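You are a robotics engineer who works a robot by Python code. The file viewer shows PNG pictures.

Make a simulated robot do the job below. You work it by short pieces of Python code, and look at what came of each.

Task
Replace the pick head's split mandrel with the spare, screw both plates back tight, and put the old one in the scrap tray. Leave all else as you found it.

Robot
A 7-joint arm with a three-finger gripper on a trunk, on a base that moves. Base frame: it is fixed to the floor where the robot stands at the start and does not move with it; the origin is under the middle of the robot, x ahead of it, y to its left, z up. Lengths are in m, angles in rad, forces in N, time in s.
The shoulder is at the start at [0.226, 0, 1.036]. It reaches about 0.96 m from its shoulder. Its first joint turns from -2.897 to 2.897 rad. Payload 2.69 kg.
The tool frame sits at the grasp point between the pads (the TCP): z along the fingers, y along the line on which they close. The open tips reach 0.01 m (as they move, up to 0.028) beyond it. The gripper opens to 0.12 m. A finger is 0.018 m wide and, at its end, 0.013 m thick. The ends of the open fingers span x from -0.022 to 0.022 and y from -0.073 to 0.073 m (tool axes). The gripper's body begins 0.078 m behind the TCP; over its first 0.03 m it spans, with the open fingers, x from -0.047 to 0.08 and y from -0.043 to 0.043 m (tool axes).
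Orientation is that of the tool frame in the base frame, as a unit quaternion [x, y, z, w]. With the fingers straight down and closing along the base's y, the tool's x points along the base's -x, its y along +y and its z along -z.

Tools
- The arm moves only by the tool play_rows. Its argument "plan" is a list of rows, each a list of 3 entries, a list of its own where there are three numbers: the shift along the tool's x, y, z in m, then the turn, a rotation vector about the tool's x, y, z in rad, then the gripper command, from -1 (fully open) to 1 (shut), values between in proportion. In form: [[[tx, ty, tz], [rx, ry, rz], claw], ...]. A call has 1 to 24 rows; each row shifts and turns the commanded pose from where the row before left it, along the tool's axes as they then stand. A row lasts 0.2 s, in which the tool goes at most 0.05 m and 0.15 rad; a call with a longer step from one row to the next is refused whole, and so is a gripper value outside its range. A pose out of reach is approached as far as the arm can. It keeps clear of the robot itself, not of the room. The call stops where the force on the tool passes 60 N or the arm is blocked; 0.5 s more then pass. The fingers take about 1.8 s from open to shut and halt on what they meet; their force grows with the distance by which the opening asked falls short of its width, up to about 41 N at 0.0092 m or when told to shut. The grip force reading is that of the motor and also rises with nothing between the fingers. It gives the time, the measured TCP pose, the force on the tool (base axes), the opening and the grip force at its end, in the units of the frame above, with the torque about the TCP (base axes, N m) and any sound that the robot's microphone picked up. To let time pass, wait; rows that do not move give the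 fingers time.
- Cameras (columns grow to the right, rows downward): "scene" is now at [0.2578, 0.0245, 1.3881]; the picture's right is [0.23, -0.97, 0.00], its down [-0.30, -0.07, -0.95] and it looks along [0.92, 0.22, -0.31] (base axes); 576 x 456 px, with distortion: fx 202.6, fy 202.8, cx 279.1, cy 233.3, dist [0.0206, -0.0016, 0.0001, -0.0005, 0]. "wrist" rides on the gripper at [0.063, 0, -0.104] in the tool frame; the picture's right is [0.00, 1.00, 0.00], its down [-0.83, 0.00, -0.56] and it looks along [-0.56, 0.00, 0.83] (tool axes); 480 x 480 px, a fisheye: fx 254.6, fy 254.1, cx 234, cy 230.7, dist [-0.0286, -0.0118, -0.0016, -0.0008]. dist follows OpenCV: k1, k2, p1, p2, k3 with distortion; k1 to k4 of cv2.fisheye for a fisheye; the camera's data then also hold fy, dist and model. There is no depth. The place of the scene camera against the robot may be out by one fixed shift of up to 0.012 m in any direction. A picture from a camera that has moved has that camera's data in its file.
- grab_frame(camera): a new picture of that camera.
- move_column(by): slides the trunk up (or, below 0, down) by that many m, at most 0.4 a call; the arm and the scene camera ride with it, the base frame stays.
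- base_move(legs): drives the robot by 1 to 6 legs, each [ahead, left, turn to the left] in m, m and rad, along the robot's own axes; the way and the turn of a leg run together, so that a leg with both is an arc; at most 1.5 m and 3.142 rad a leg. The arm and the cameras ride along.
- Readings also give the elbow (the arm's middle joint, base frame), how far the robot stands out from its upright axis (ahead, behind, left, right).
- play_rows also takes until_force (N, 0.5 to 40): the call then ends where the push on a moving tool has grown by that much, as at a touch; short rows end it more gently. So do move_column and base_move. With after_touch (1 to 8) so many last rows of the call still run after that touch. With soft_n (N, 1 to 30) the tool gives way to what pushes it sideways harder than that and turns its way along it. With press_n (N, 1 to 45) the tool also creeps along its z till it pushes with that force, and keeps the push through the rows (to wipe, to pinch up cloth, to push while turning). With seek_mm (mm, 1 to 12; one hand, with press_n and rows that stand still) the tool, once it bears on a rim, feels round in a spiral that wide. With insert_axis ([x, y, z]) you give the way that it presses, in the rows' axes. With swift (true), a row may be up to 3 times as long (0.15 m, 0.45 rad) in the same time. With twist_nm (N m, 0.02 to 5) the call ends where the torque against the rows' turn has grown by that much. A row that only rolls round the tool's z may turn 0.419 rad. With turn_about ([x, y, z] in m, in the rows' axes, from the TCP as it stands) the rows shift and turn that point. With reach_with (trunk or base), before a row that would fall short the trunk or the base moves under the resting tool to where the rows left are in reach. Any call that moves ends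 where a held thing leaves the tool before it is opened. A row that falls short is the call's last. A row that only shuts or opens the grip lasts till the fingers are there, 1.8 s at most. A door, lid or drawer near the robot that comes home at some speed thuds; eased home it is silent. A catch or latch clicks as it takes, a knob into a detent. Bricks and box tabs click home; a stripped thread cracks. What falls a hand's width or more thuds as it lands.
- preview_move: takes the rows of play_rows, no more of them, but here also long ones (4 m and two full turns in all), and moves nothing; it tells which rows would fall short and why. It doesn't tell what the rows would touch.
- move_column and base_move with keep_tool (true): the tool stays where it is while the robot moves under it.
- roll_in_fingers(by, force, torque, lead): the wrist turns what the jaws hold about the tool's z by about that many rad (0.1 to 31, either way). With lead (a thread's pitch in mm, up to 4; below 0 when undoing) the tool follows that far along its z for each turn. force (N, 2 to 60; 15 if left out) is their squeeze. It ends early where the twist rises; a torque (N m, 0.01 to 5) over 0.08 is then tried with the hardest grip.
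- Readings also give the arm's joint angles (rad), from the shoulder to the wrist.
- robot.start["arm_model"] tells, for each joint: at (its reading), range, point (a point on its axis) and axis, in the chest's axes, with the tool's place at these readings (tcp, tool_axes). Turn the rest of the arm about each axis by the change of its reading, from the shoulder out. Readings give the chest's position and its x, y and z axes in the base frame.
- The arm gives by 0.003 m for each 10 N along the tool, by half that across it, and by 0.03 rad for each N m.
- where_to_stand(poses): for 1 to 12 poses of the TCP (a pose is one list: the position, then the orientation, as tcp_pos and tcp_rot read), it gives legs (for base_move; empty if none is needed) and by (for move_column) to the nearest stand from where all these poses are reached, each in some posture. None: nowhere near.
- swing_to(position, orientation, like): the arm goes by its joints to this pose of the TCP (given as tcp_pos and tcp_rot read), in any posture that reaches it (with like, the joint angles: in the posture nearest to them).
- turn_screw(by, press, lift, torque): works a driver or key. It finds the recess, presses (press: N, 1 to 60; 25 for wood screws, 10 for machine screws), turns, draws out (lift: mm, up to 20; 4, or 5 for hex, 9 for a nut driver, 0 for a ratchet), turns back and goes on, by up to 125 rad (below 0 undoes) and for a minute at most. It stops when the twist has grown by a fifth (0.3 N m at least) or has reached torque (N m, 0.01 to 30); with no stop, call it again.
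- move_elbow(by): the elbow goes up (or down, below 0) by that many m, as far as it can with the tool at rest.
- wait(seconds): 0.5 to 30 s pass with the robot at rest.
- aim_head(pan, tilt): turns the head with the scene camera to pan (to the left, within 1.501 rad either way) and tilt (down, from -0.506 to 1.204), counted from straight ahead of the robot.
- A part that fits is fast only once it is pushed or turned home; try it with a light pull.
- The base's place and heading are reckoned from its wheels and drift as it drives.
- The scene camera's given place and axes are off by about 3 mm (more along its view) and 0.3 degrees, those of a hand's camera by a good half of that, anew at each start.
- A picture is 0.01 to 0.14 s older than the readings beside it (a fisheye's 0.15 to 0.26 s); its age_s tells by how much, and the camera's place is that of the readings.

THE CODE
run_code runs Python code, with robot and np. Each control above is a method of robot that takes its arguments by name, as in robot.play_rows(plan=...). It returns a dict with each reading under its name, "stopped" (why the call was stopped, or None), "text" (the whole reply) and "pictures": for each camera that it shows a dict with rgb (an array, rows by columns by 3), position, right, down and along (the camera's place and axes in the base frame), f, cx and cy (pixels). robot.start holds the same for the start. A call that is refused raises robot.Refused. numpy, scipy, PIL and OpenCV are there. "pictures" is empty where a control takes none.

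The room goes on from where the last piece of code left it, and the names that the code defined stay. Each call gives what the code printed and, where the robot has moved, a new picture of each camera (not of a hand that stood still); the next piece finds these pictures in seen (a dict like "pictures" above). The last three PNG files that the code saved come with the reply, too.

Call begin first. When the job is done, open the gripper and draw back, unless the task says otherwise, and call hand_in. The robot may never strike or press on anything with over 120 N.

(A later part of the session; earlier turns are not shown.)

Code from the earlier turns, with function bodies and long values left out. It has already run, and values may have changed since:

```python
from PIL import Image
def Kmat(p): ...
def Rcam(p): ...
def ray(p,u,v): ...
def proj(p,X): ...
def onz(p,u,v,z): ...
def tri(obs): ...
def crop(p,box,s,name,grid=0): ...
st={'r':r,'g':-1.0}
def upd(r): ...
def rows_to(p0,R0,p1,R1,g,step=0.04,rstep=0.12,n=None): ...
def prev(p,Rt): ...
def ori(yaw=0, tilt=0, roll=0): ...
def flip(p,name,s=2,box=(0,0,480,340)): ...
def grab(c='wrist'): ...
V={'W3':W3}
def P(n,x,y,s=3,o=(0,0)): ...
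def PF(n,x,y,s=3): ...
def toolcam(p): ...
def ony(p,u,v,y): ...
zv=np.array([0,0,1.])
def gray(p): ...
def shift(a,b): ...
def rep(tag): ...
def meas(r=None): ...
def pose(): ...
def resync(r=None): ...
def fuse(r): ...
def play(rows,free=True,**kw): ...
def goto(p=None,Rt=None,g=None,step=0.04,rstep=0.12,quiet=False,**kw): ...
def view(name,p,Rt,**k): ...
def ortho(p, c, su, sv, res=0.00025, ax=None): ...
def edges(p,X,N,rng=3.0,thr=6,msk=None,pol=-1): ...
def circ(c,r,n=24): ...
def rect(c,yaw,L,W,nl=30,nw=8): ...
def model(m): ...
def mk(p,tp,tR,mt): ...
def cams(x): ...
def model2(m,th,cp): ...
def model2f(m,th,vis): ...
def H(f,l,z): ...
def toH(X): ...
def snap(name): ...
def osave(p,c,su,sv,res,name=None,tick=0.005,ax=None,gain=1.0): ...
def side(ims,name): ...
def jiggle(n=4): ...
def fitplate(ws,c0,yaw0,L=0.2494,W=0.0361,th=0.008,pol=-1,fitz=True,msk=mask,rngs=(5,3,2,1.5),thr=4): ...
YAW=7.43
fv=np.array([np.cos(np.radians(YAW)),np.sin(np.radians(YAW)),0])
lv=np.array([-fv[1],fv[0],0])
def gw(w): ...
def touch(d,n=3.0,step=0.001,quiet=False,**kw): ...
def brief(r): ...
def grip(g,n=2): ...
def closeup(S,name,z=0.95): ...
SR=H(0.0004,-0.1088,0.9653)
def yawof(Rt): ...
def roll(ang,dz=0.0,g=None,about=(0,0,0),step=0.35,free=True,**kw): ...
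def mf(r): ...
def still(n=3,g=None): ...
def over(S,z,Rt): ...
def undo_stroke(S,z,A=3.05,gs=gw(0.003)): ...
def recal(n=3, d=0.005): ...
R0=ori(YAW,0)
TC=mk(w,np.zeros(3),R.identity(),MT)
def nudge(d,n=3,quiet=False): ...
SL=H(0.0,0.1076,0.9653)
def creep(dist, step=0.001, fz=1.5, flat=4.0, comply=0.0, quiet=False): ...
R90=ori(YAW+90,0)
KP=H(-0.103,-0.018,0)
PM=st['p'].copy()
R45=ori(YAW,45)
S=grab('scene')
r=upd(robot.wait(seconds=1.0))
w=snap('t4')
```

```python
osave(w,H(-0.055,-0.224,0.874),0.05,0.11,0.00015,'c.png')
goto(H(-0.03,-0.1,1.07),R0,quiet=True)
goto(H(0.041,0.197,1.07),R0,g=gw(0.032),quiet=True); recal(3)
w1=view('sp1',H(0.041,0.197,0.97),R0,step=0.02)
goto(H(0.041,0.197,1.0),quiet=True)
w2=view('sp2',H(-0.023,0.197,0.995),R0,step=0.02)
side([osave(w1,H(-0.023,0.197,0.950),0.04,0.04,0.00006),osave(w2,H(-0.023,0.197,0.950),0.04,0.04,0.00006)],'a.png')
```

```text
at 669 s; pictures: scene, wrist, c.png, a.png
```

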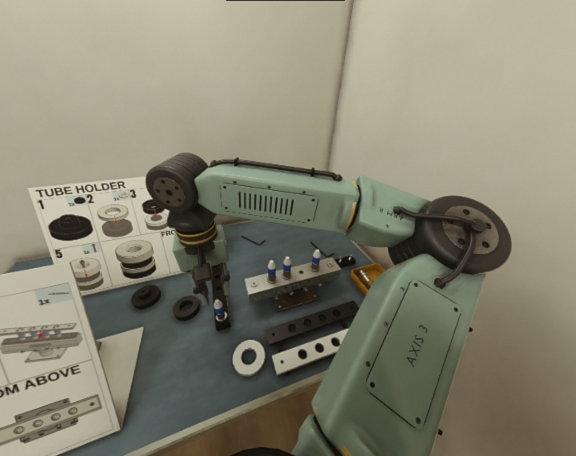

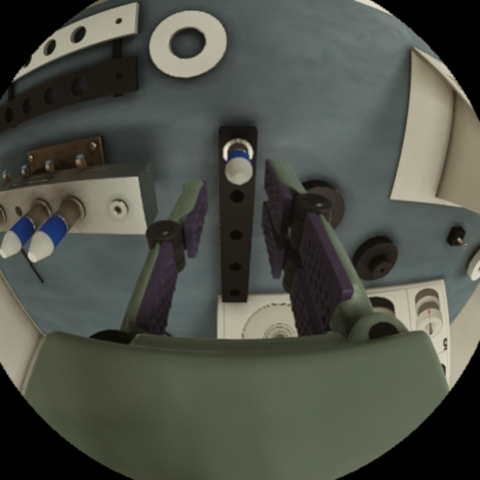

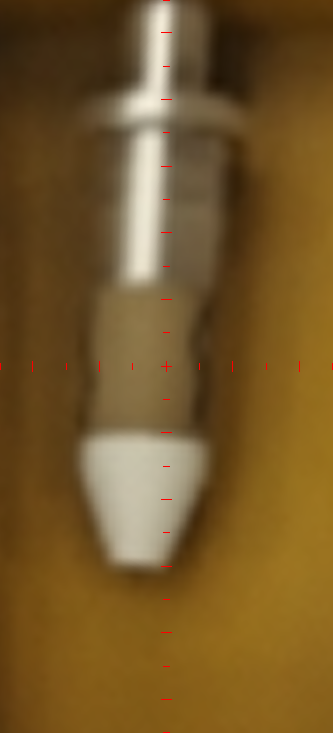

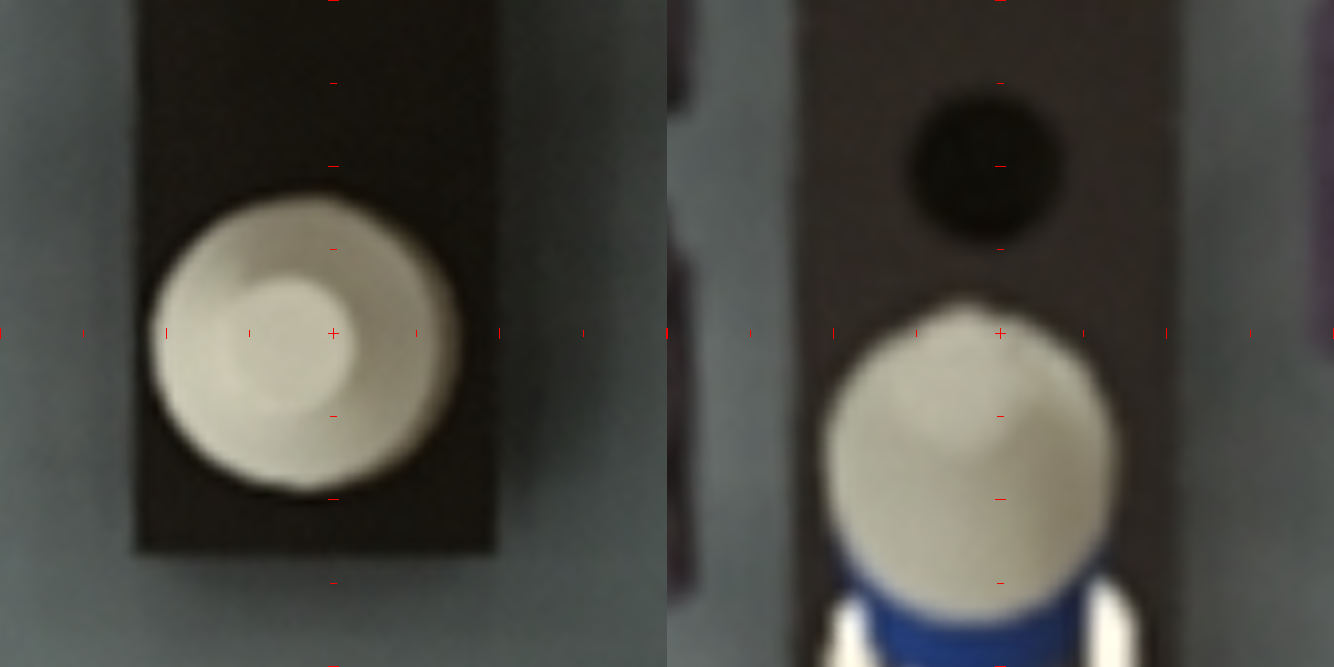

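```python
def opix(w,c,x_,y_,res,n):
    X=np.array(c)+(x_-(n-1)/2)*res*(-lv)+(y_-(n-1)/2)*res*(-fv); u,v=proj(w,X); return (w,u,v)
c_=H(-0.023,0.197,0.950)
T,e=tri([opix(w1,c_,290,343,0.00006,667),opix(w2,c_,963-667,383,0.00006,667)]); print(toH(T),e)
zg=T[2]-0.0205
goto(np.array([T[0],T[1],0.975])-0.0004*lv,step=0.01,quiet=True)
goto(np.array([T[0],T[1],zg])-0.0004*lv,step=0.01)
w=snap('sp3'); crop(w,(170,110,310,290),6,'a.png',10)
r=still(3,gw(0.012)); brief(r)
for i in range(8):
    f=nudge([0,0,0.003],2)
    if np.linalg.norm(f)>4: break
w=snap('sp4'); crop(w,(170,110,310,290),6,'b.png',10)
```

```text
[-0.0236  0.1996  0.944 ] [array([-0.4, -0. ]), array([0.3, 0. ])]
t 671.3 H [-0.0249  0.2     0.9231] rot [-0.067, 0.998, -0.001, -0.003] F [-1.5, 0.4, -0.4] T [-0.05, 0.0, -0.01] w 0.0324 ff 0.1 q7 1.166 []
t 673.2 H [-0.025   0.1998  0.9233] rot [-0.067, 0.998, 0.0, -0.002] F [-1.0, 0.6, -0.2] T [0.02, -0.04, 0.0] w 0.0179 ff 23.6 q7 1.164 ['mean force: [-0.24, -0.05, 0.0]']
cmd [-0.0237  0.1993  0.9265] meas [-0.0238  0.2007  0.926 ] F(f,l,z) [-0.  -0.2 -0.7] T [0.01, 0.01, -0.03] w 0.0179 
cmd [-0.0237  0.1993  0.9295] meas [-0.0239  0.2002  0.9288] F(f,l,z) [-0.2 -0.4 -0.8] T [0.04, 0.02, 0.02] w 0.0179 
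cmd [-0.0237  0.1993  0.9325] meas [-0.0225  0.1998  0.9329] F(f,l,z) [ 0.2  0.7 -0.6] T [-0.02, 0.02, -0.02] w 0.0179 
cmd [-0.0237  0.1993  0.9355] meas [-0.0229  0.1994  0.9349] F(f,l,z) [-0.  -0.1 -0.8] T [0.02, -0.01, 0.03] w 0.0179 
cmd [-0.0237  0.1993  0.9385] meas [-0.0244  0.1999  0.9392] F(f,l,z) [-0.  -0.2 -0.5] T [0.04, 0.01, -0.02] w 0.0179 
cmd [-0.0237  0.1993  0.9415] meas [-0.0242  0.2006  0.9414] F(f,l,z) [ 0.2  0.6 -0.4] T [0.01, 0.0, 0.02] w 0.0179 
cmd [-0.0237  0.1993  0.9445] meas [-0.0242  0.2002  0.9439] F(f,l,z) [-0.   0.2 -0.7] T [0.0, -0.03, 0.02] w 0.0179 
cmd [-0.0237  0.1993  0.9475] meas [-0.0236  0.2003  0.9471] F(f,l,z) [ 0.2  0.1 -0.5] T [0.0, -0.02, -0.01] w 0.0179
at 679 s; pictures: scene, wrist, a.png, b.png
```

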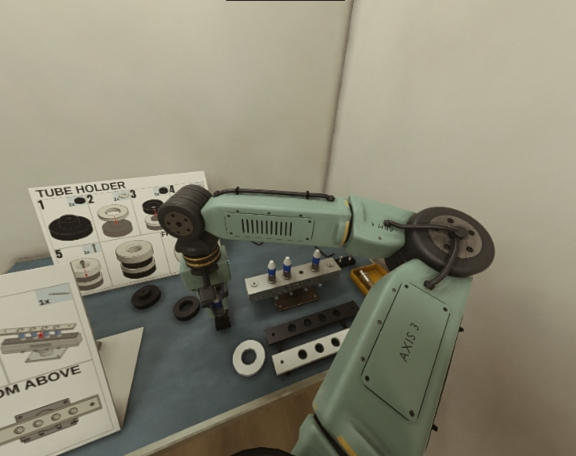

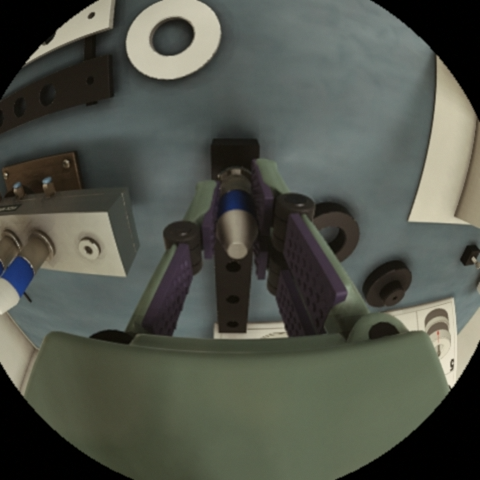

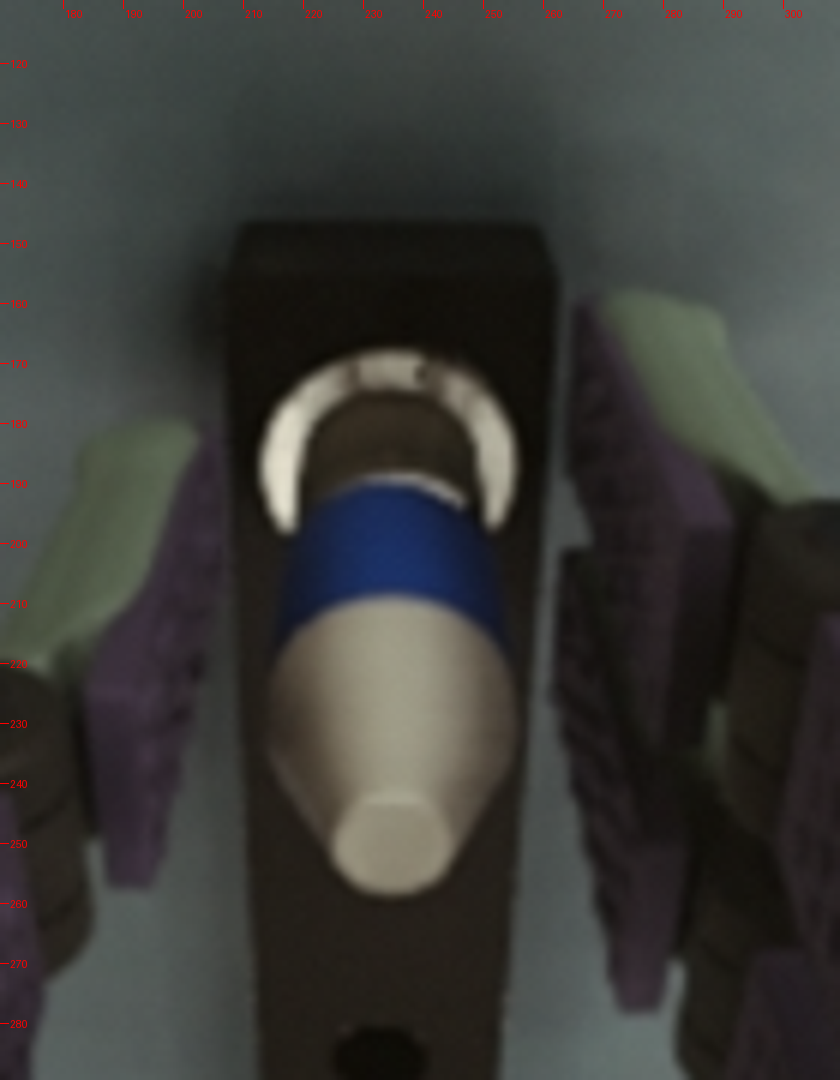

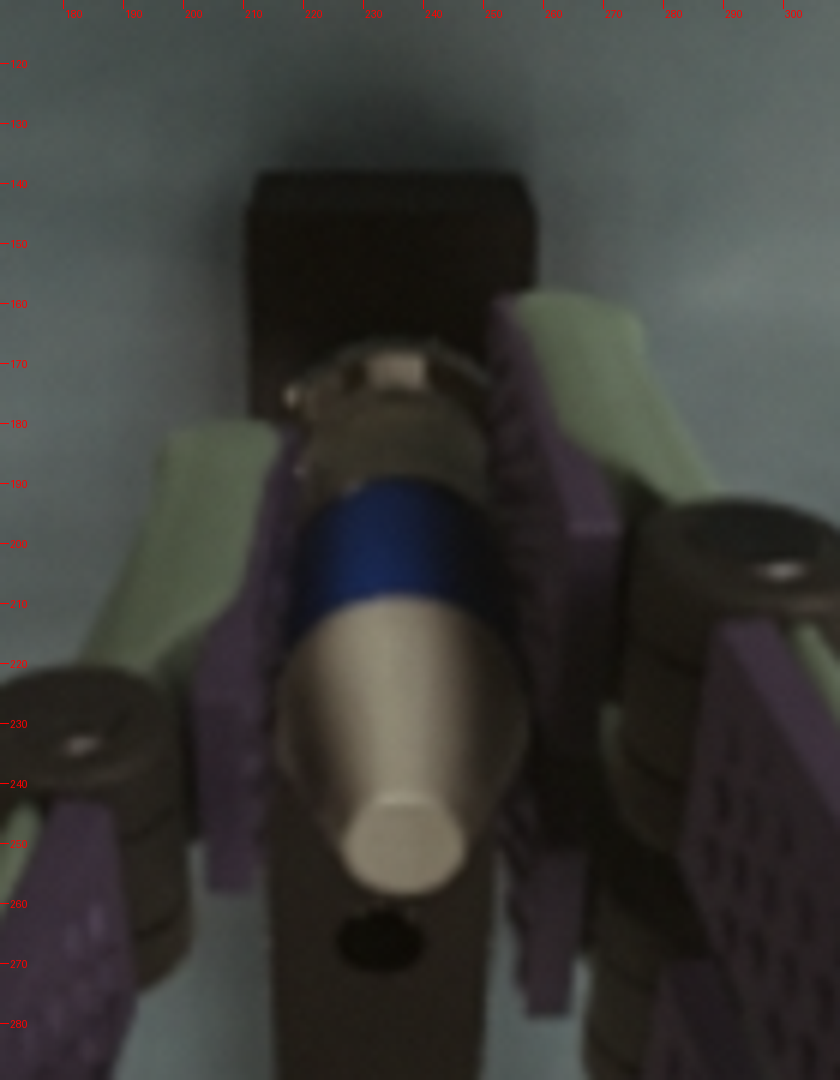

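```python
goto(st['p']*[1,1,0]+[0,0,1.09],step=0.02,quiet=True)
goto(PM*[1,1,0]+[0,0,1.09],R90,step=0.02,quiet=True); recal(3)
w=view('i1',PM*[1,1,0]+[0,0,1.045],R90,step=0.012); brief(st['r'])
side([Image.fromarray(V[n]['rgb']).crop((190,95,280,185)).resize((720,720),Image.BICUBIC) for n in('m6','i1')],'a.png')
for n in ('m6','i1'):
    print(n,shift(gray(V['m6'])[100:163,195:275],gray(V[n])[100:163,195:275]),toH(V[n]['tcp'][0]),toH(V[n]['meas'][0]),V[n]['meas'][1].as_quat())
```

```text
t 689.9 H [ 0.0015 -0.0205  1.0447] rot [0.752, -0.659, 0.001, 0.0] F [0.4, 0.3, -1.0] T [0.03, 0.01, -0.01] w 0.0179 ff 23.3 q7 -1.058 ['mean force: [0.03, 0.12, -0.36]']
m6 [ 0. -0.] [ 0.0007 -0.0208  1.0451] [ 0.001  -0.0217  1.0454] [ 0.7502 -0.6612  0.     -0.001 ]
i1 [1.9807 0.3467] [ 0.0008 -0.0207  1.0449] [ 0.0015 -0.0205  1.0447] [ 0.7521 -0.6591  0.001   0.    ]
at 690 s; pictures: scene, wrist, a.png
```

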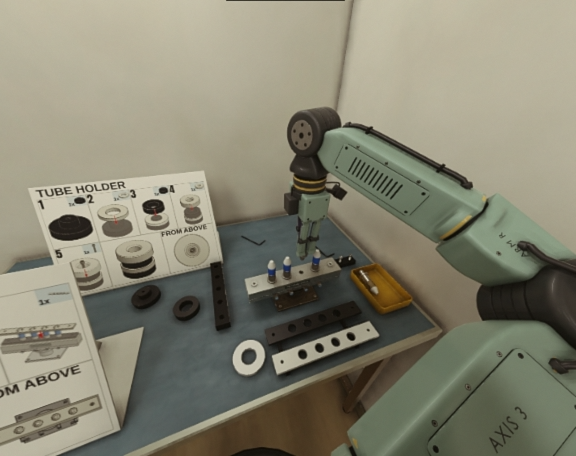

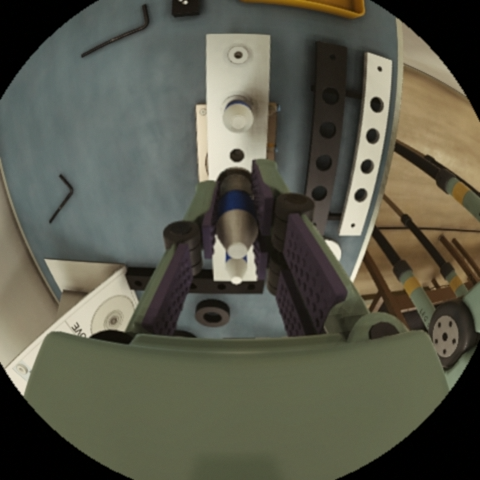

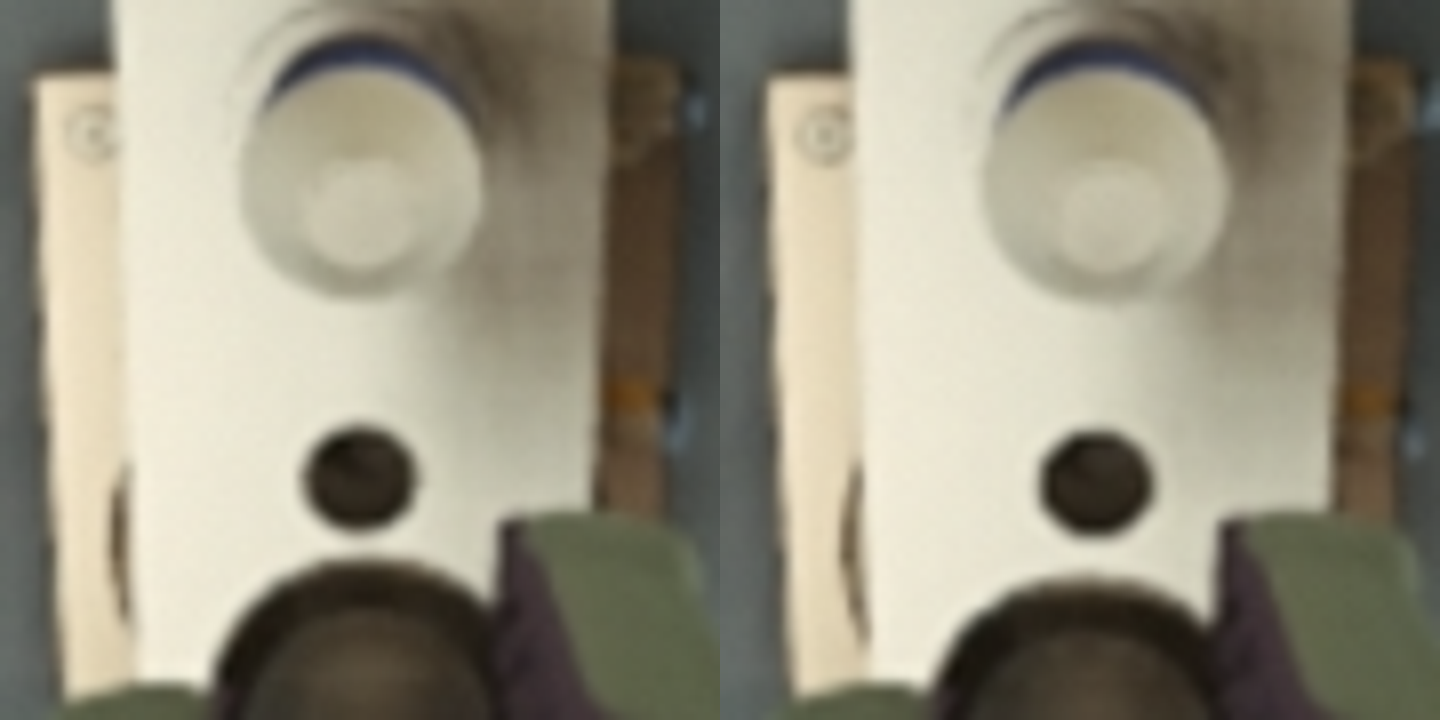

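```python
def intool(u,v,z):
    o,d=ray(TC,u,v); return o+d*(z-o[2])/d[2]
for u,v in ((234.4,154.3),(236.6,154.7)): print(intool(u,v,1.045-0.9405))
print(intool(236,244,-0.0205),intool(236.7,250,-0.0246))
goto(PM*[1,1,0]+[0,0,1.006]-0.0004*fv,step=0.01,quiet=True)
w=snap('i2')
creep(0.028,0.0012,fz=2.0,comply=0.00012)
```

```text
[0.0014 0.0002 0.1045]
[0.0011 0.002  0.1045]
[ 0.0002  0.0002 -0.0205] [ 0.0002  0.0005 -0.0246]
cmd [ 0.0004 -0.0206  1.0047] meas [ 0.0018 -0.0199  1.0048] F(f,l,z) [ 0.2  0.3 -1. ] T [-0.03, 0.0, -0.03] w 0.0179 
cmd [ 0.0004 -0.0206  1.0035] meas [ 0.0006 -0.0201  1.0032] F(f,l,z) [-0.2  0.  -0.7] T [0.0, 0.0, 0.01] w 0.0179 
cmd [ 0.0004 -0.0206  1.0023] meas [ 0.0012 -0.0205  1.0021] F(f,l,z) [ 0.  -0.1 -0.9] T [0.0, -0.02, -0.01] w 0.0179 
cmd [ 0.0004 -0.0206  1.0011] meas [ 0.0023 -0.0193  1.0007] F(f,l,z) [ 0.  -0.1 -0.6] T [0.0, -0.04, 0.03] w 0.0179 
cmd [ 0.0004 -0.0206  0.9999] meas [ 0.0024 -0.0199  0.9995] F(f,l,z) [-0.2 -0.4 -1.1] T [-0.01, 0.01, -0.01] w 0.0179 
cmd [ 0.0004 -0.0206  0.9987] meas [ 0.0017 -0.021   0.9988] F(f,l,z) [ 0.4 -0.2 -0.9] T [-0.02, -0.03, -0.01] w 0.0179 
cmd [ 0.0004 -0.0206  0.9975] meas [ 0.0015 -0.0197  0.999 ] F(f,l,z) [ 0.3  0.1 -0.9] T [0.04, -0.01, -0.01] w 0.0179 
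cmd [ 0.0004 -0.0206  0.9963] meas [ 0.0013 -0.0209  0.9976] F(f,l,z) [ 0.4 -0.5  0.4] T [-0.05, 0.01, 0.0] w 0.0179 
cmd [ 0.0004 -0.0206  0.9951] meas [ 0.0016 -0.0205  0.9946] F(f,l,z) [-0.3 -1.5  1.1] T [-0.07, -0.01, -0.01] w 0.0179 
cmd [ 0.0004 -0.0208  0.9939] meas [ 0.0007 -0.0211  0.994 ] F(f,l,z) [-0.6 -1.5 -0.3] T [-0.05, -0.02, 0.0] w 0.0179 
cmd [ 0.0003 -0.021   0.9927] meas [ 0.0008 -0.0209  0.9934] F(f,l,z) [ 0.1 -1.1 -0.7] T [0.01, 0.0, 0.01] w 0.0179 
cmd [ 0.0003 -0.0211  0.9915] meas [ 0.0015 -0.0209  0.99  ] F(f,l,z) [ 0.1 -0.2 -0.4] T [0.0, 0.0, -0.01] w 0.0179 
cmd [ 0.0003 -0.0211  0.9903] meas [ 0.0015 -0.0209  0.9897] F(f,l,z) [-0.4  0.5 -0.8] T [0.0, 0.03, -0.03] w 0.0179 
cmd [ 0.0003 -0.0211  0.9891] meas [ 0.0009 -0.0208  0.9895] F(f,l,z) [-0.  -0.1 -0.8] T [0.0, 0.02, -0.01] w 0.0179 
cmd [ 0.0003 -0.0211  0.9879] meas [ 0.0018 -0.0209  0.9892] F(f,l,z) [-0.3 -1.3 -0.6] T [-0.08, 0.04, 0.02] w 0.0179 
cmd [ 0.0003 -0.0213  0.9867] meas [ 0.0004 -0.0213  0.9871] F(f,l,z) [-0.  -0.4 -0.7] T [-0.05, -0.02, 0.01] w 0.0179 
cmd [ 0.0003 -0.0213  0.9855] meas [ 0.0009 -0.0206  0.9858] F(f,l,z) [-0.5 -0.3 -0.8] T [0.01, 0.01, -0.01] w 0.0179 
cmd [ 0.0003 -0.0213  0.9843] meas [ 0.001  -0.023   0.9846] F(f,l,z) [-0.   0.1 -1. ] T [0.01, -0.02, -0.02] w 0.0179 
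cmd [ 0.0003 -0.0213  0.9831] meas [ 0.0014 -0.0222  0.9823] F(f,l,z) [-0.4  0.3 -0.8] T [-0.01, 0.02, -0.03] w 0.0179 
cmd [ 0.0003 -0.0213  0.9819] meas [ 0.0015 -0.0213  0.9819] F(f,l,z) [-0.4 -0.3 -0.8] T [0.02, 0.01, 0.02] w 0.0179 
cmd [ 0.0003 -0.0213  0.9807] meas [ 0.     -0.0216  0.9804] F(f,l,z) [ 0.2 -0.2  0.2] T [-0.03, 0.0, 0.02] w 0.0179 
cmd [ 0.0003 -0.0213  0.9795] meas [ 0.     -0.0215  0.9804] F(f,l,z) [0.1 0.2 3. ] T [-0.02, 0.0, -0.01] w 0.0179
at 707 s; pictures: scene, wrist
```

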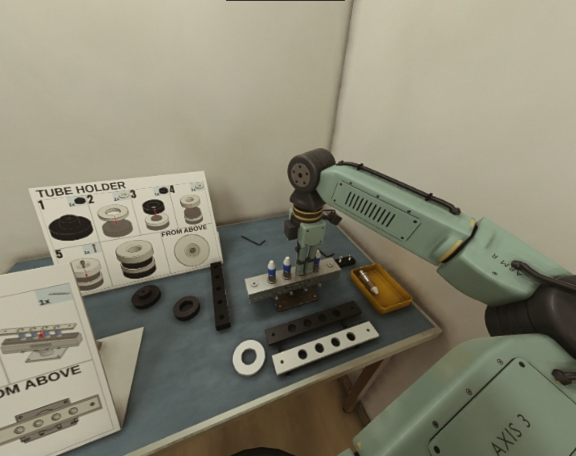

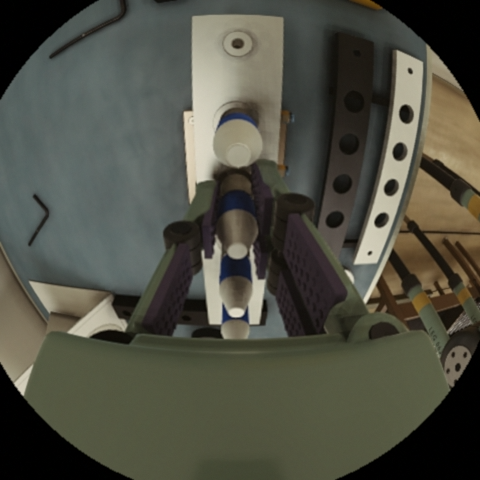

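```python
nudge([0,0,-0.0018]); nudge([0,0,0.0026])
still(3,gw(0.03)); goto(st['p']*[1,1,0]+[0,0,1.055],step=0.012,quiet=True)
goto(H(-0.06,0,1.06),R0,quiet=True)
w=view('f1',H(-0.06,0,1.0),ori(YAW,28),g=-1)
osave(w,H(0,0,0.975),0.2,0.09,0.00014,'a.png',ax=(-lv,-zv),gain=1.2); print(st['r']['elbow'],st['r']['joint angles'])
```

```text
cmd [ 0.0003 -0.0213  0.9777] meas [-0.0002 -0.0213  0.9803] F(f,l,z) [0.7 0.5 7. ] T [-0.05, 0.01, 0.01] w 0.0179 
cmd [ 0.0003 -0.0213  0.9803] meas [-0.0003 -0.0214  0.9804] F(f,l,z) [ 0.6  0.4 -0.1] T [-0.01, 0.02, 0.0] w 0.0179 
[0.4762, -0.1783, 1.0796] [1.789, 1.625, -0.977, 2.438, 1.799, -1.492, 0.59]
at 717 s; pictures: scene, wrist, a.png
```

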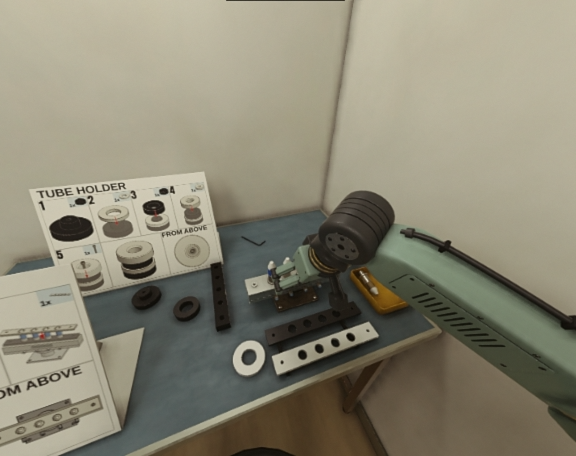

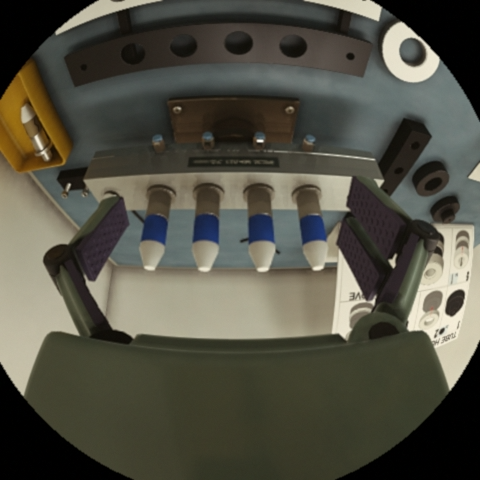

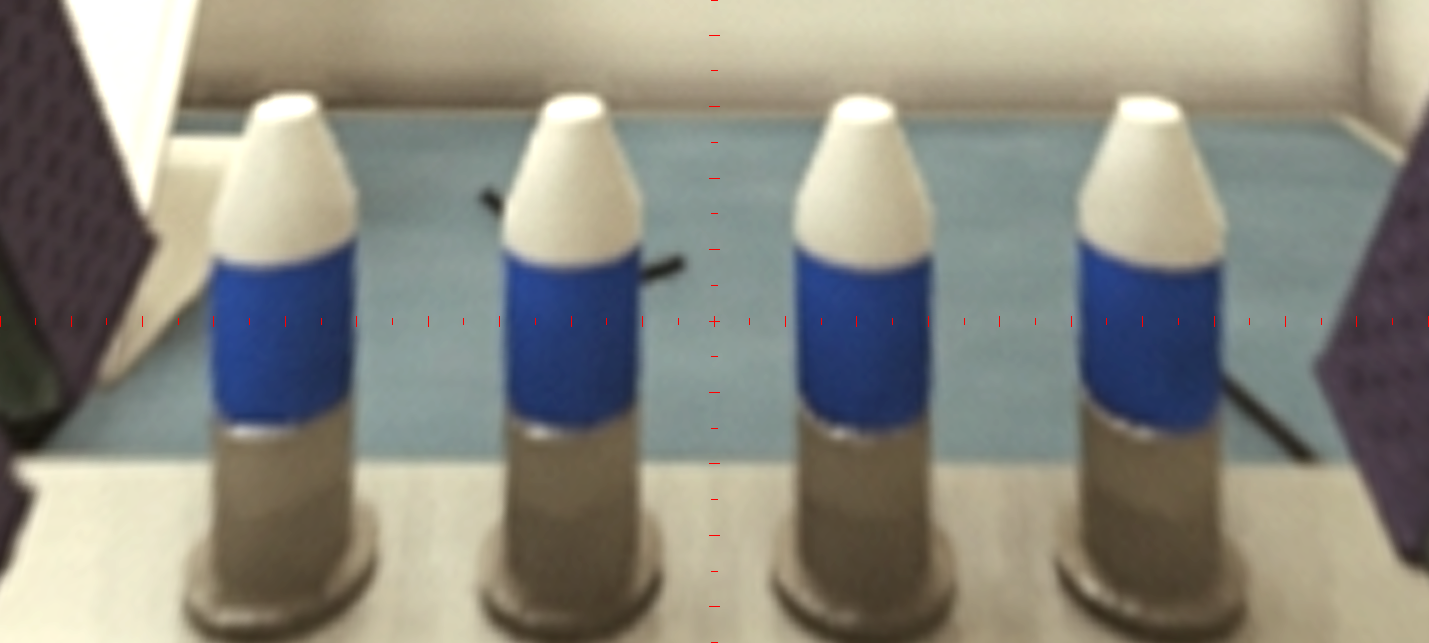

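```python
goto(H(-0.08,0,1.05),R0,g=gw(0.044),quiet=True)
goto(KP+[0,0,1.0],R90,quiet=True); recal(3)
w=view('k1_',KP+[0,0,0.95],R90,step=0.02)
print(shift(gray(V['q5'])[20:150,180:300],gray(w)[20:150,180:300]))
goto(KP+[0,0,0.91],step=0.012,quiet=True)
creep(0.013,0.003,fz=1.5,quiet=True); goto(KP+[0,0,0.8968],quiet=True)
r=still(3,gw(0.028)); brief(r)
nudge([0,0,0.003]); nudge([0,0,0.005])
goto(KP+[0,0,0.96],step=0.015,quiet=True); goto(KP+[0,0,1.055],step=0.025,quiet=True)
goto(H(0.0003,-0.0003,1.055),step=0.02,quiet=True); recal(3)
w=view('k2_',H(0.0003,-0.0003,1.055),R90)
side([Image.fromarray(V[n]['rgb']).crop((180,0,290,340)).resize((440,1360),Image.BICUBIC) for n in('q4','k2_')],'a.png')
```

```text
[-0.3703  0.6862]
t 732.9 H [-0.1021 -0.0188  0.8973] rot [0.752, -0.659, 0.001, -0.001] F [0.4, -0.7, 0.1] T [-0.04, -0.04, -0.01] w 0.0358 ff 33.7 q7 -1.033 ['mean force: [0.01, -0.28, 0.24]']
cmd [-0.1029 -0.018   0.8999] meas [-0.1023 -0.0176  0.9006] F(f,l,z) [ 0.2  0.2 -1.6] T [-0.02, -0.02, 0.02] w 0.0358 
cmd [-0.1029 -0.018   0.9049] meas [-0.1027 -0.0183  0.905 ] F(f,l,z) [-0.   0.2 -1.4] T [-0.01, -0.02, 0.05] w 0.0358
at 744 s; pictures: scene, wrist, a.png
```

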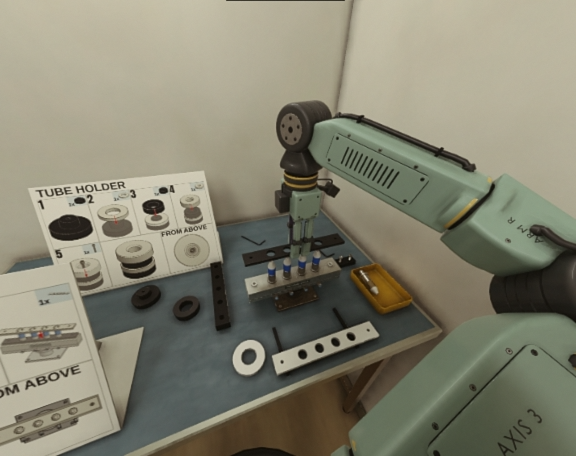

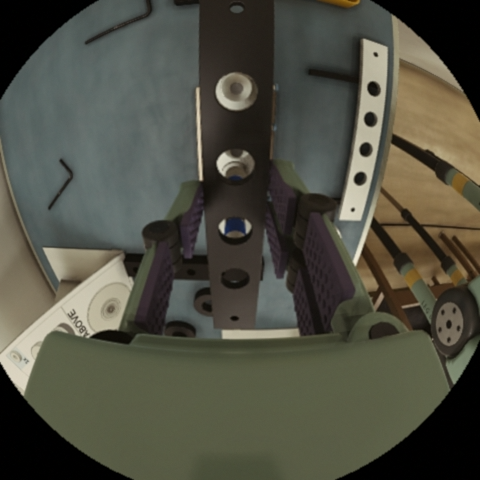

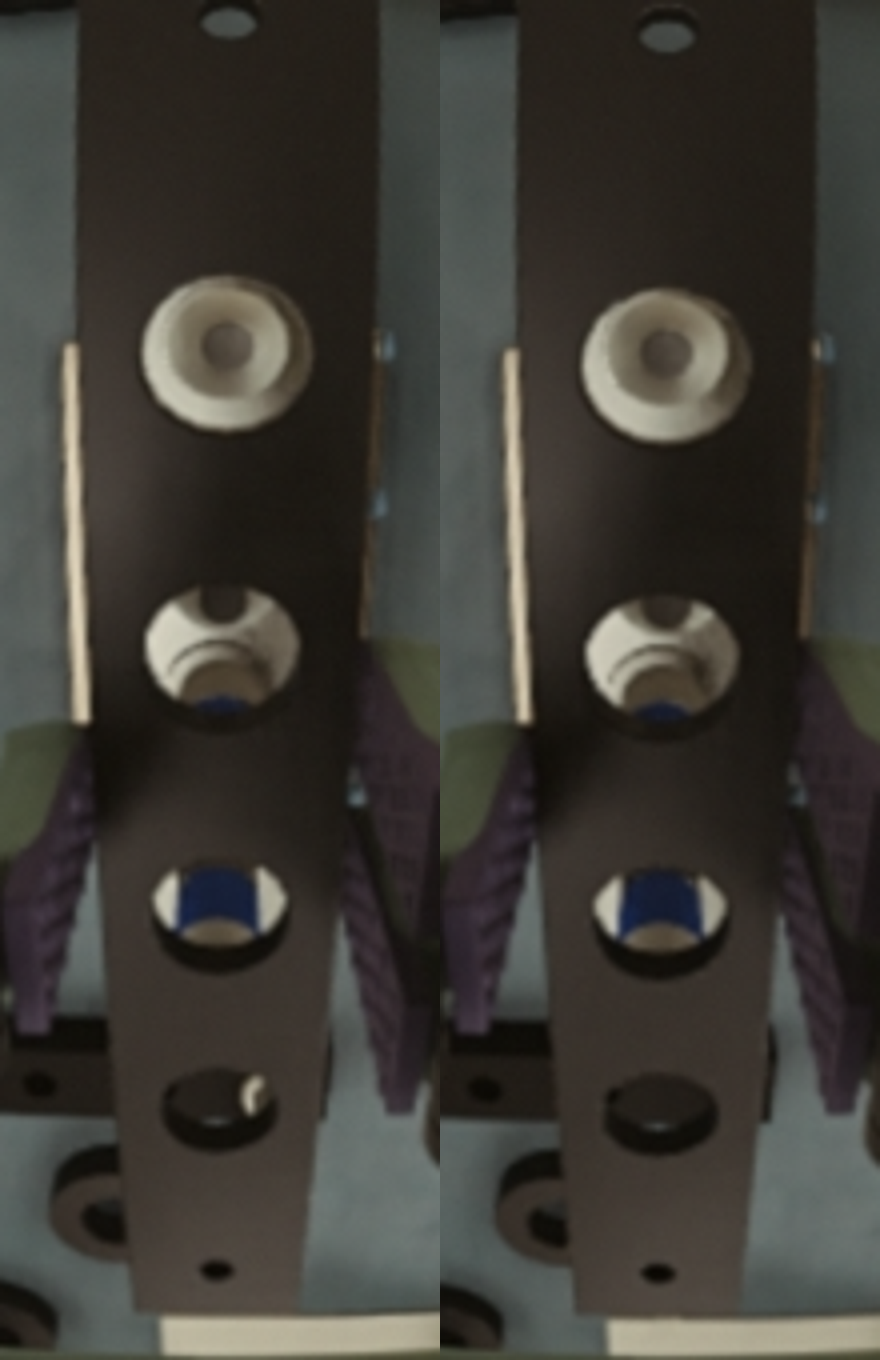

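```python
goto(H(0.0003,-0.0012,1.036),step=0.008,quiet=True)
creep(0.016,0.004,fz=0.0,flat=2)
w=snap('k3_'); zt=st['p'][2]-0.0217
a=osave(w,H(0,-0.061,zt),0.04,0.04,0.00006,gain=1.6); b=osave(w,H(0,-0.061,1.0055),0.04,0.04,0.00006,gain=1.6); side([a,b],'a.png'); print(toH(w['position']))
```

```text
cmd [ 0.0003 -0.0012  1.032 ] meas [ 0.001  -0.0019  1.0318] F(f,l,z) [-0.4 -0.1 -1.6] T [0.0, 0.01, -0.01] w 0.0358 
cmd [ 0.0003 -0.0012  1.028 ] meas [ 0.0006 -0.0022  1.0289] F(f,l,z) [-0.3  0.3 -1.6] T [0.0, -0.02, -0.04] w 0.0358 
cmd [ 0.0003 -0.0012  1.024 ] meas [-0.0008 -0.001   1.0234] F(f,l,z) [-0.2  0.  -1.6] T [0.01, -0.07, -0.02] w 0.0358 
cmd [ 0.0003 -0.0012  1.02  ] meas [ 0.0011 -0.002   1.0205] F(f,l,z) [-0.   0.2 -1.9] T [0.01, 0.01, 0.01] w 0.0358 
[ 0.0016 -0.0655  1.1261]
at 748 s; pictures: scene, wrist, a.png
```

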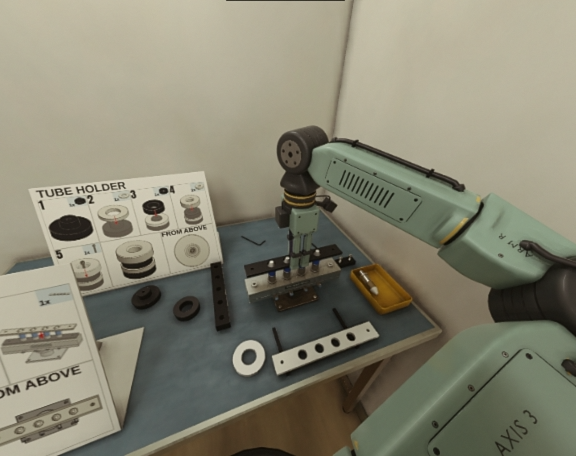

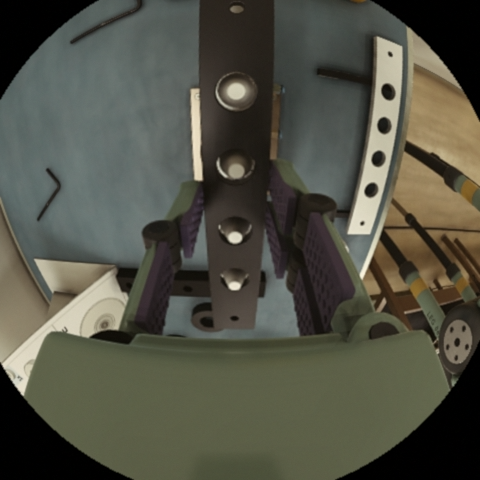

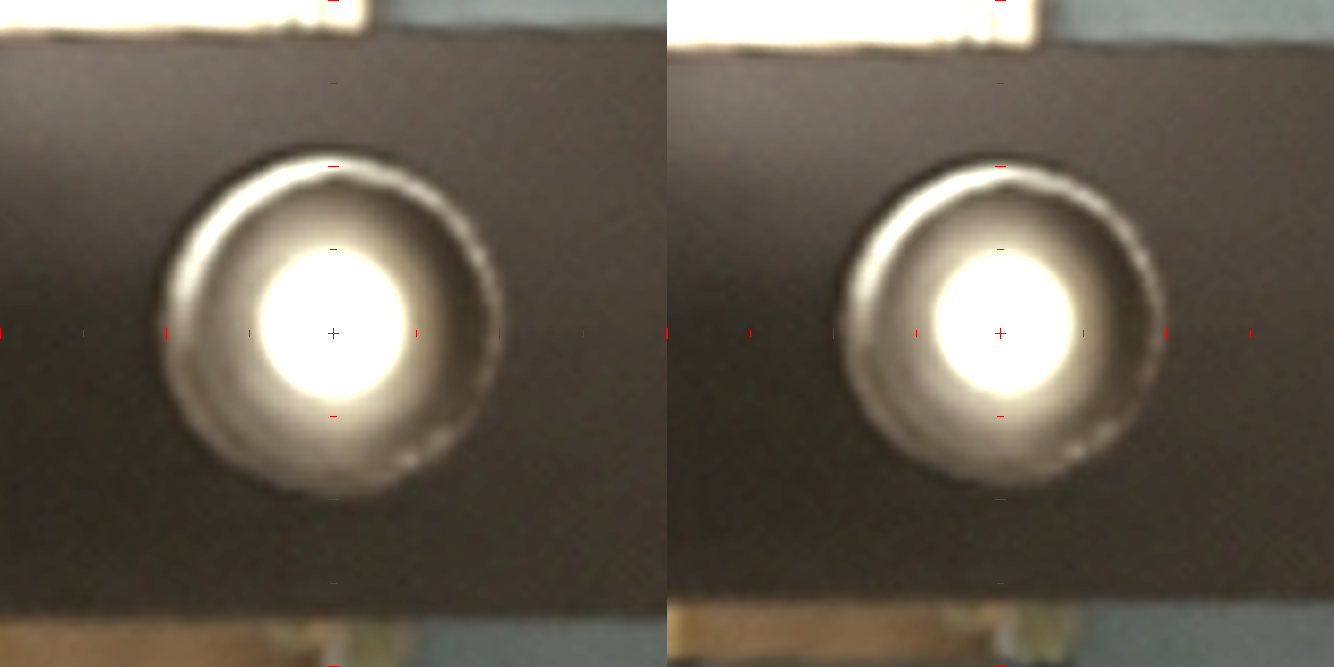

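```python
nudge(-0.0002*lv,1)
creep(0.052,0.002,fz=1.0,flat=4,comply=0.00012)
```

```text
cmd [ 0.0003 -0.0014  1.02  ] meas [ 0.0001 -0.002   1.0193] F(f,l,z) [-0.1  1.  -3.3] T [-0.03, -0.02, -0.02] w 0.0358 
cmd [ 0.0003 -0.0014  1.018 ] meas [ 0.0004 -0.002   1.0192] F(f,l,z) [-0.3 -0.2 -1.4] T [0.01, -0.01, -0.01] w 0.0358 
cmd [ 0.0003 -0.0014  1.016 ] meas [ 0.0007 -0.0027  1.0166] F(f,l,z) [ 0.2 -0.1 -1.4] T [-0.02, 0.02, -0.01] w 0.0358 
cmd [ 0.0003 -0.0014  1.014 ] meas [-0.0007 -0.0013  1.0142] F(f,l,z) [ 0.2  0.6 -2.2] T [-0.03, 0.0, 0.01] w 0.0358 
cmd [ 0.0003 -0.0014  1.012 ] meas [ 0.0021 -0.0027  1.0109] F(f,l,z) [-0.   0.5 -1.2] T [-0.01, -0.03, 0.04] w 0.0358 
cmd [ 0.0003 -0.0014  1.01  ] meas [ 0.0019 -0.0026  1.0112] F(f,l,z) [ 0.1  0.1 -1.5] T [-0.01, 0.03, 0.02] w 0.0358 
cmd [ 0.0003 -0.0014  1.008 ] meas [-0.0018 -0.0018  1.0071] F(f,l,z) [ 0.1  0.1 -1.7] T [-0.01, 0.01, 0.02] w 0.0358 
cmd [ 0.0003 -0.0014  1.006 ] meas [ 0.0004 -0.0009  1.0066] F(f,l,z) [-0.1 -0.  -1.8] T [0.03, 0.01, 0.0] w 0.0358 
cmd [ 0.0003 -0.0014  1.004 ] meas [ 0.0006 -0.0017  1.0038] F(f,l,z) [ 0.1  0.4 -1.8] T [0.01, -0.01, 0.01] w 0.0358 
cmd [ 0.0003 -0.0014  1.002 ] meas [ 0.0012 -0.003   1.0012] F(f,l,z) [-0.1 -0.2 -1.6] T [0.01, -0.01, 0.06] w 0.0358 
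cmd [ 0.0003 -0.0014  1.    ] meas [ 0.     -0.0027  1.0004] F(f,l,z) [ 0.1  0.2 -1.4] T [-0.02, 0.01, 0.01] w 0.0358 
cmd [ 0.0003 -0.0014  0.998 ] meas [ 0.0009 -0.0026  0.9992] F(f,l,z) [ 0.2  0.2 -1.5] T [0.0, 0.03, 0.01] w 0.0358 
cmd [ 0.0003 -0.0014  0.996 ] meas [ 0.0005 -0.0027  0.9974] F(f,l,z) [ 0.1 -0.6 -1.6] T [0.01, 0.02, 0.04] w 0.0358 
cmd [ 0.0003 -0.0014  0.994 ] meas [ 0.0008 -0.002   0.9931] F(f,l,z) [ 0.3 -0.2 -1.6] T [0.06, 0.01, 0.01] w 0.0358 
cmd [ 0.0003 -0.0014  0.992 ] meas [-0.0001 -0.0015  0.9923] F(f,l,z) [ 0.3  0.1 -1.7] T [-0.01, -0.02, 0.02] w 0.0358 
cmd [ 0.0003 -0.0014  0.99  ] meas [-0.0016 -0.0021  0.9904] F(f,l,z) [-0.   0.7 -2. ] T [0.01, -0.05, 0.01] w 0.0358 
cmd [ 0.0003 -0.0014  0.988 ] meas [-0.0013 -0.0012  0.9884] F(f,l,z) [-0.2 -0.1 -1.7] T [0.0, 0.01, 0.0] w 0.0358 
cmd [ 0.0003 -0.0014  0.986 ] meas [-0.0005 -0.0013  0.9863] F(f,l,z) [ 0.3 -0.  -2. ] T [0.0, -0.03, -0.04] w 0.0358 
cmd [ 0.0003 -0.0014  0.984 ] meas [-0.0002 -0.0021  0.9847] F(f,l,z) [ 0.  -0.  -1.2] T [0.04, 0.02, -0.02] w 0.0358 
cmd [ 0.0003 -0.0014  0.982 ] meas [ 0.0001 -0.0028  0.9829] F(f,l,z) [-0.   0.2 -1.4] T [-0.01, -0.02, 0.0] w 0.0358 
cmd [ 0.0003 -0.0014  0.98  ] meas [-0.0005 -0.0018  0.9791] F(f,l,z) [-0.   0.  -1.6] T [-0.04, 0.0, 0.01] w 0.0358 
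cmd [ 0.0003 -0.0014  0.978 ] meas [ 0.0013 -0.0011  0.9783] F(f,l,z) [-0.2  0.1 -1.7] T [0.0, -0.02, 0.01] w 0.0358 
cmd [ 0.0003 -0.0014  0.976 ] meas [ 0.0007 -0.0013  0.9761] F(f,l,z) [-0.   0.1 -1.5] T [0.02, -0.02, 0.02] w 0.0358 
cmd [ 0.0003 -0.0014  0.974 ] meas [ 0.0001 -0.0017  0.9739] F(f,l,z) [ 0.1  0.1 -1.3] T [0.03, -0.01, -0.01] w 0.0358 
cmd [ 0.0003 -0.0014  0.972 ] meas [ 0.0001 -0.0018  0.9737] F(f,l,z) [ 0.2 -0.3  2.1] T [0.0, 0.02, 0.0] w 0.0358
at 766 s; pictures: scene, wrist
```

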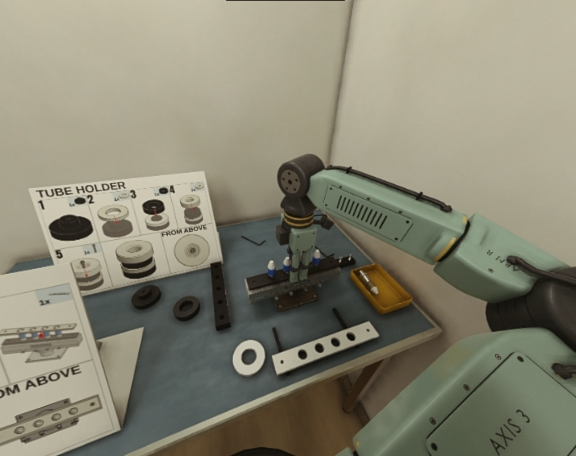

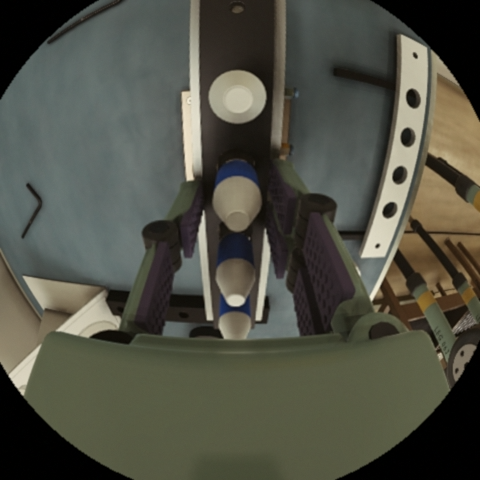

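```python
nudge([0,0,0.001],2)
still(3,gw(0.046)); goto(st['p']*[1,1,0]+[0,0,1.055],step=0.015,quiet=True)
def holeview(sg,name,z=0.96,zz=0.9513):
    S=SR if sg<0 else SL
    t=S+0.0641*fv+0.0013*lv
    goto([t[0],t[1],1.055],R0,g=gw(0.012),quiet=True)
    w=view(name,[t[0],t[1],z],R0,step=0.025)
    goto([t[0],t[1],1.055],quiet=True)
    return osave(w,[S[0],S[1],zz],0.044,0.056,0.00006,gain=1.5)
side([holeview(1,'hL',0.945),holeview(-1,'hR',0.945)],'a.png'); print(toH(V['hL']['position']),toH(V['hR']['position']))
```

```text
cmd [ 0.0003 -0.0014  0.973 ] meas [-0.0003 -0.0016  0.9733] F(f,l,z) [0.4 0.2 0.5] T [0.02, 0.05, 0.05] w 0.0358 
[-0.0002  0.1076  1.0511] [ 0.0004 -0.1085  1.0514]
at 781 s; pictures: scene, wrist, a.png
```

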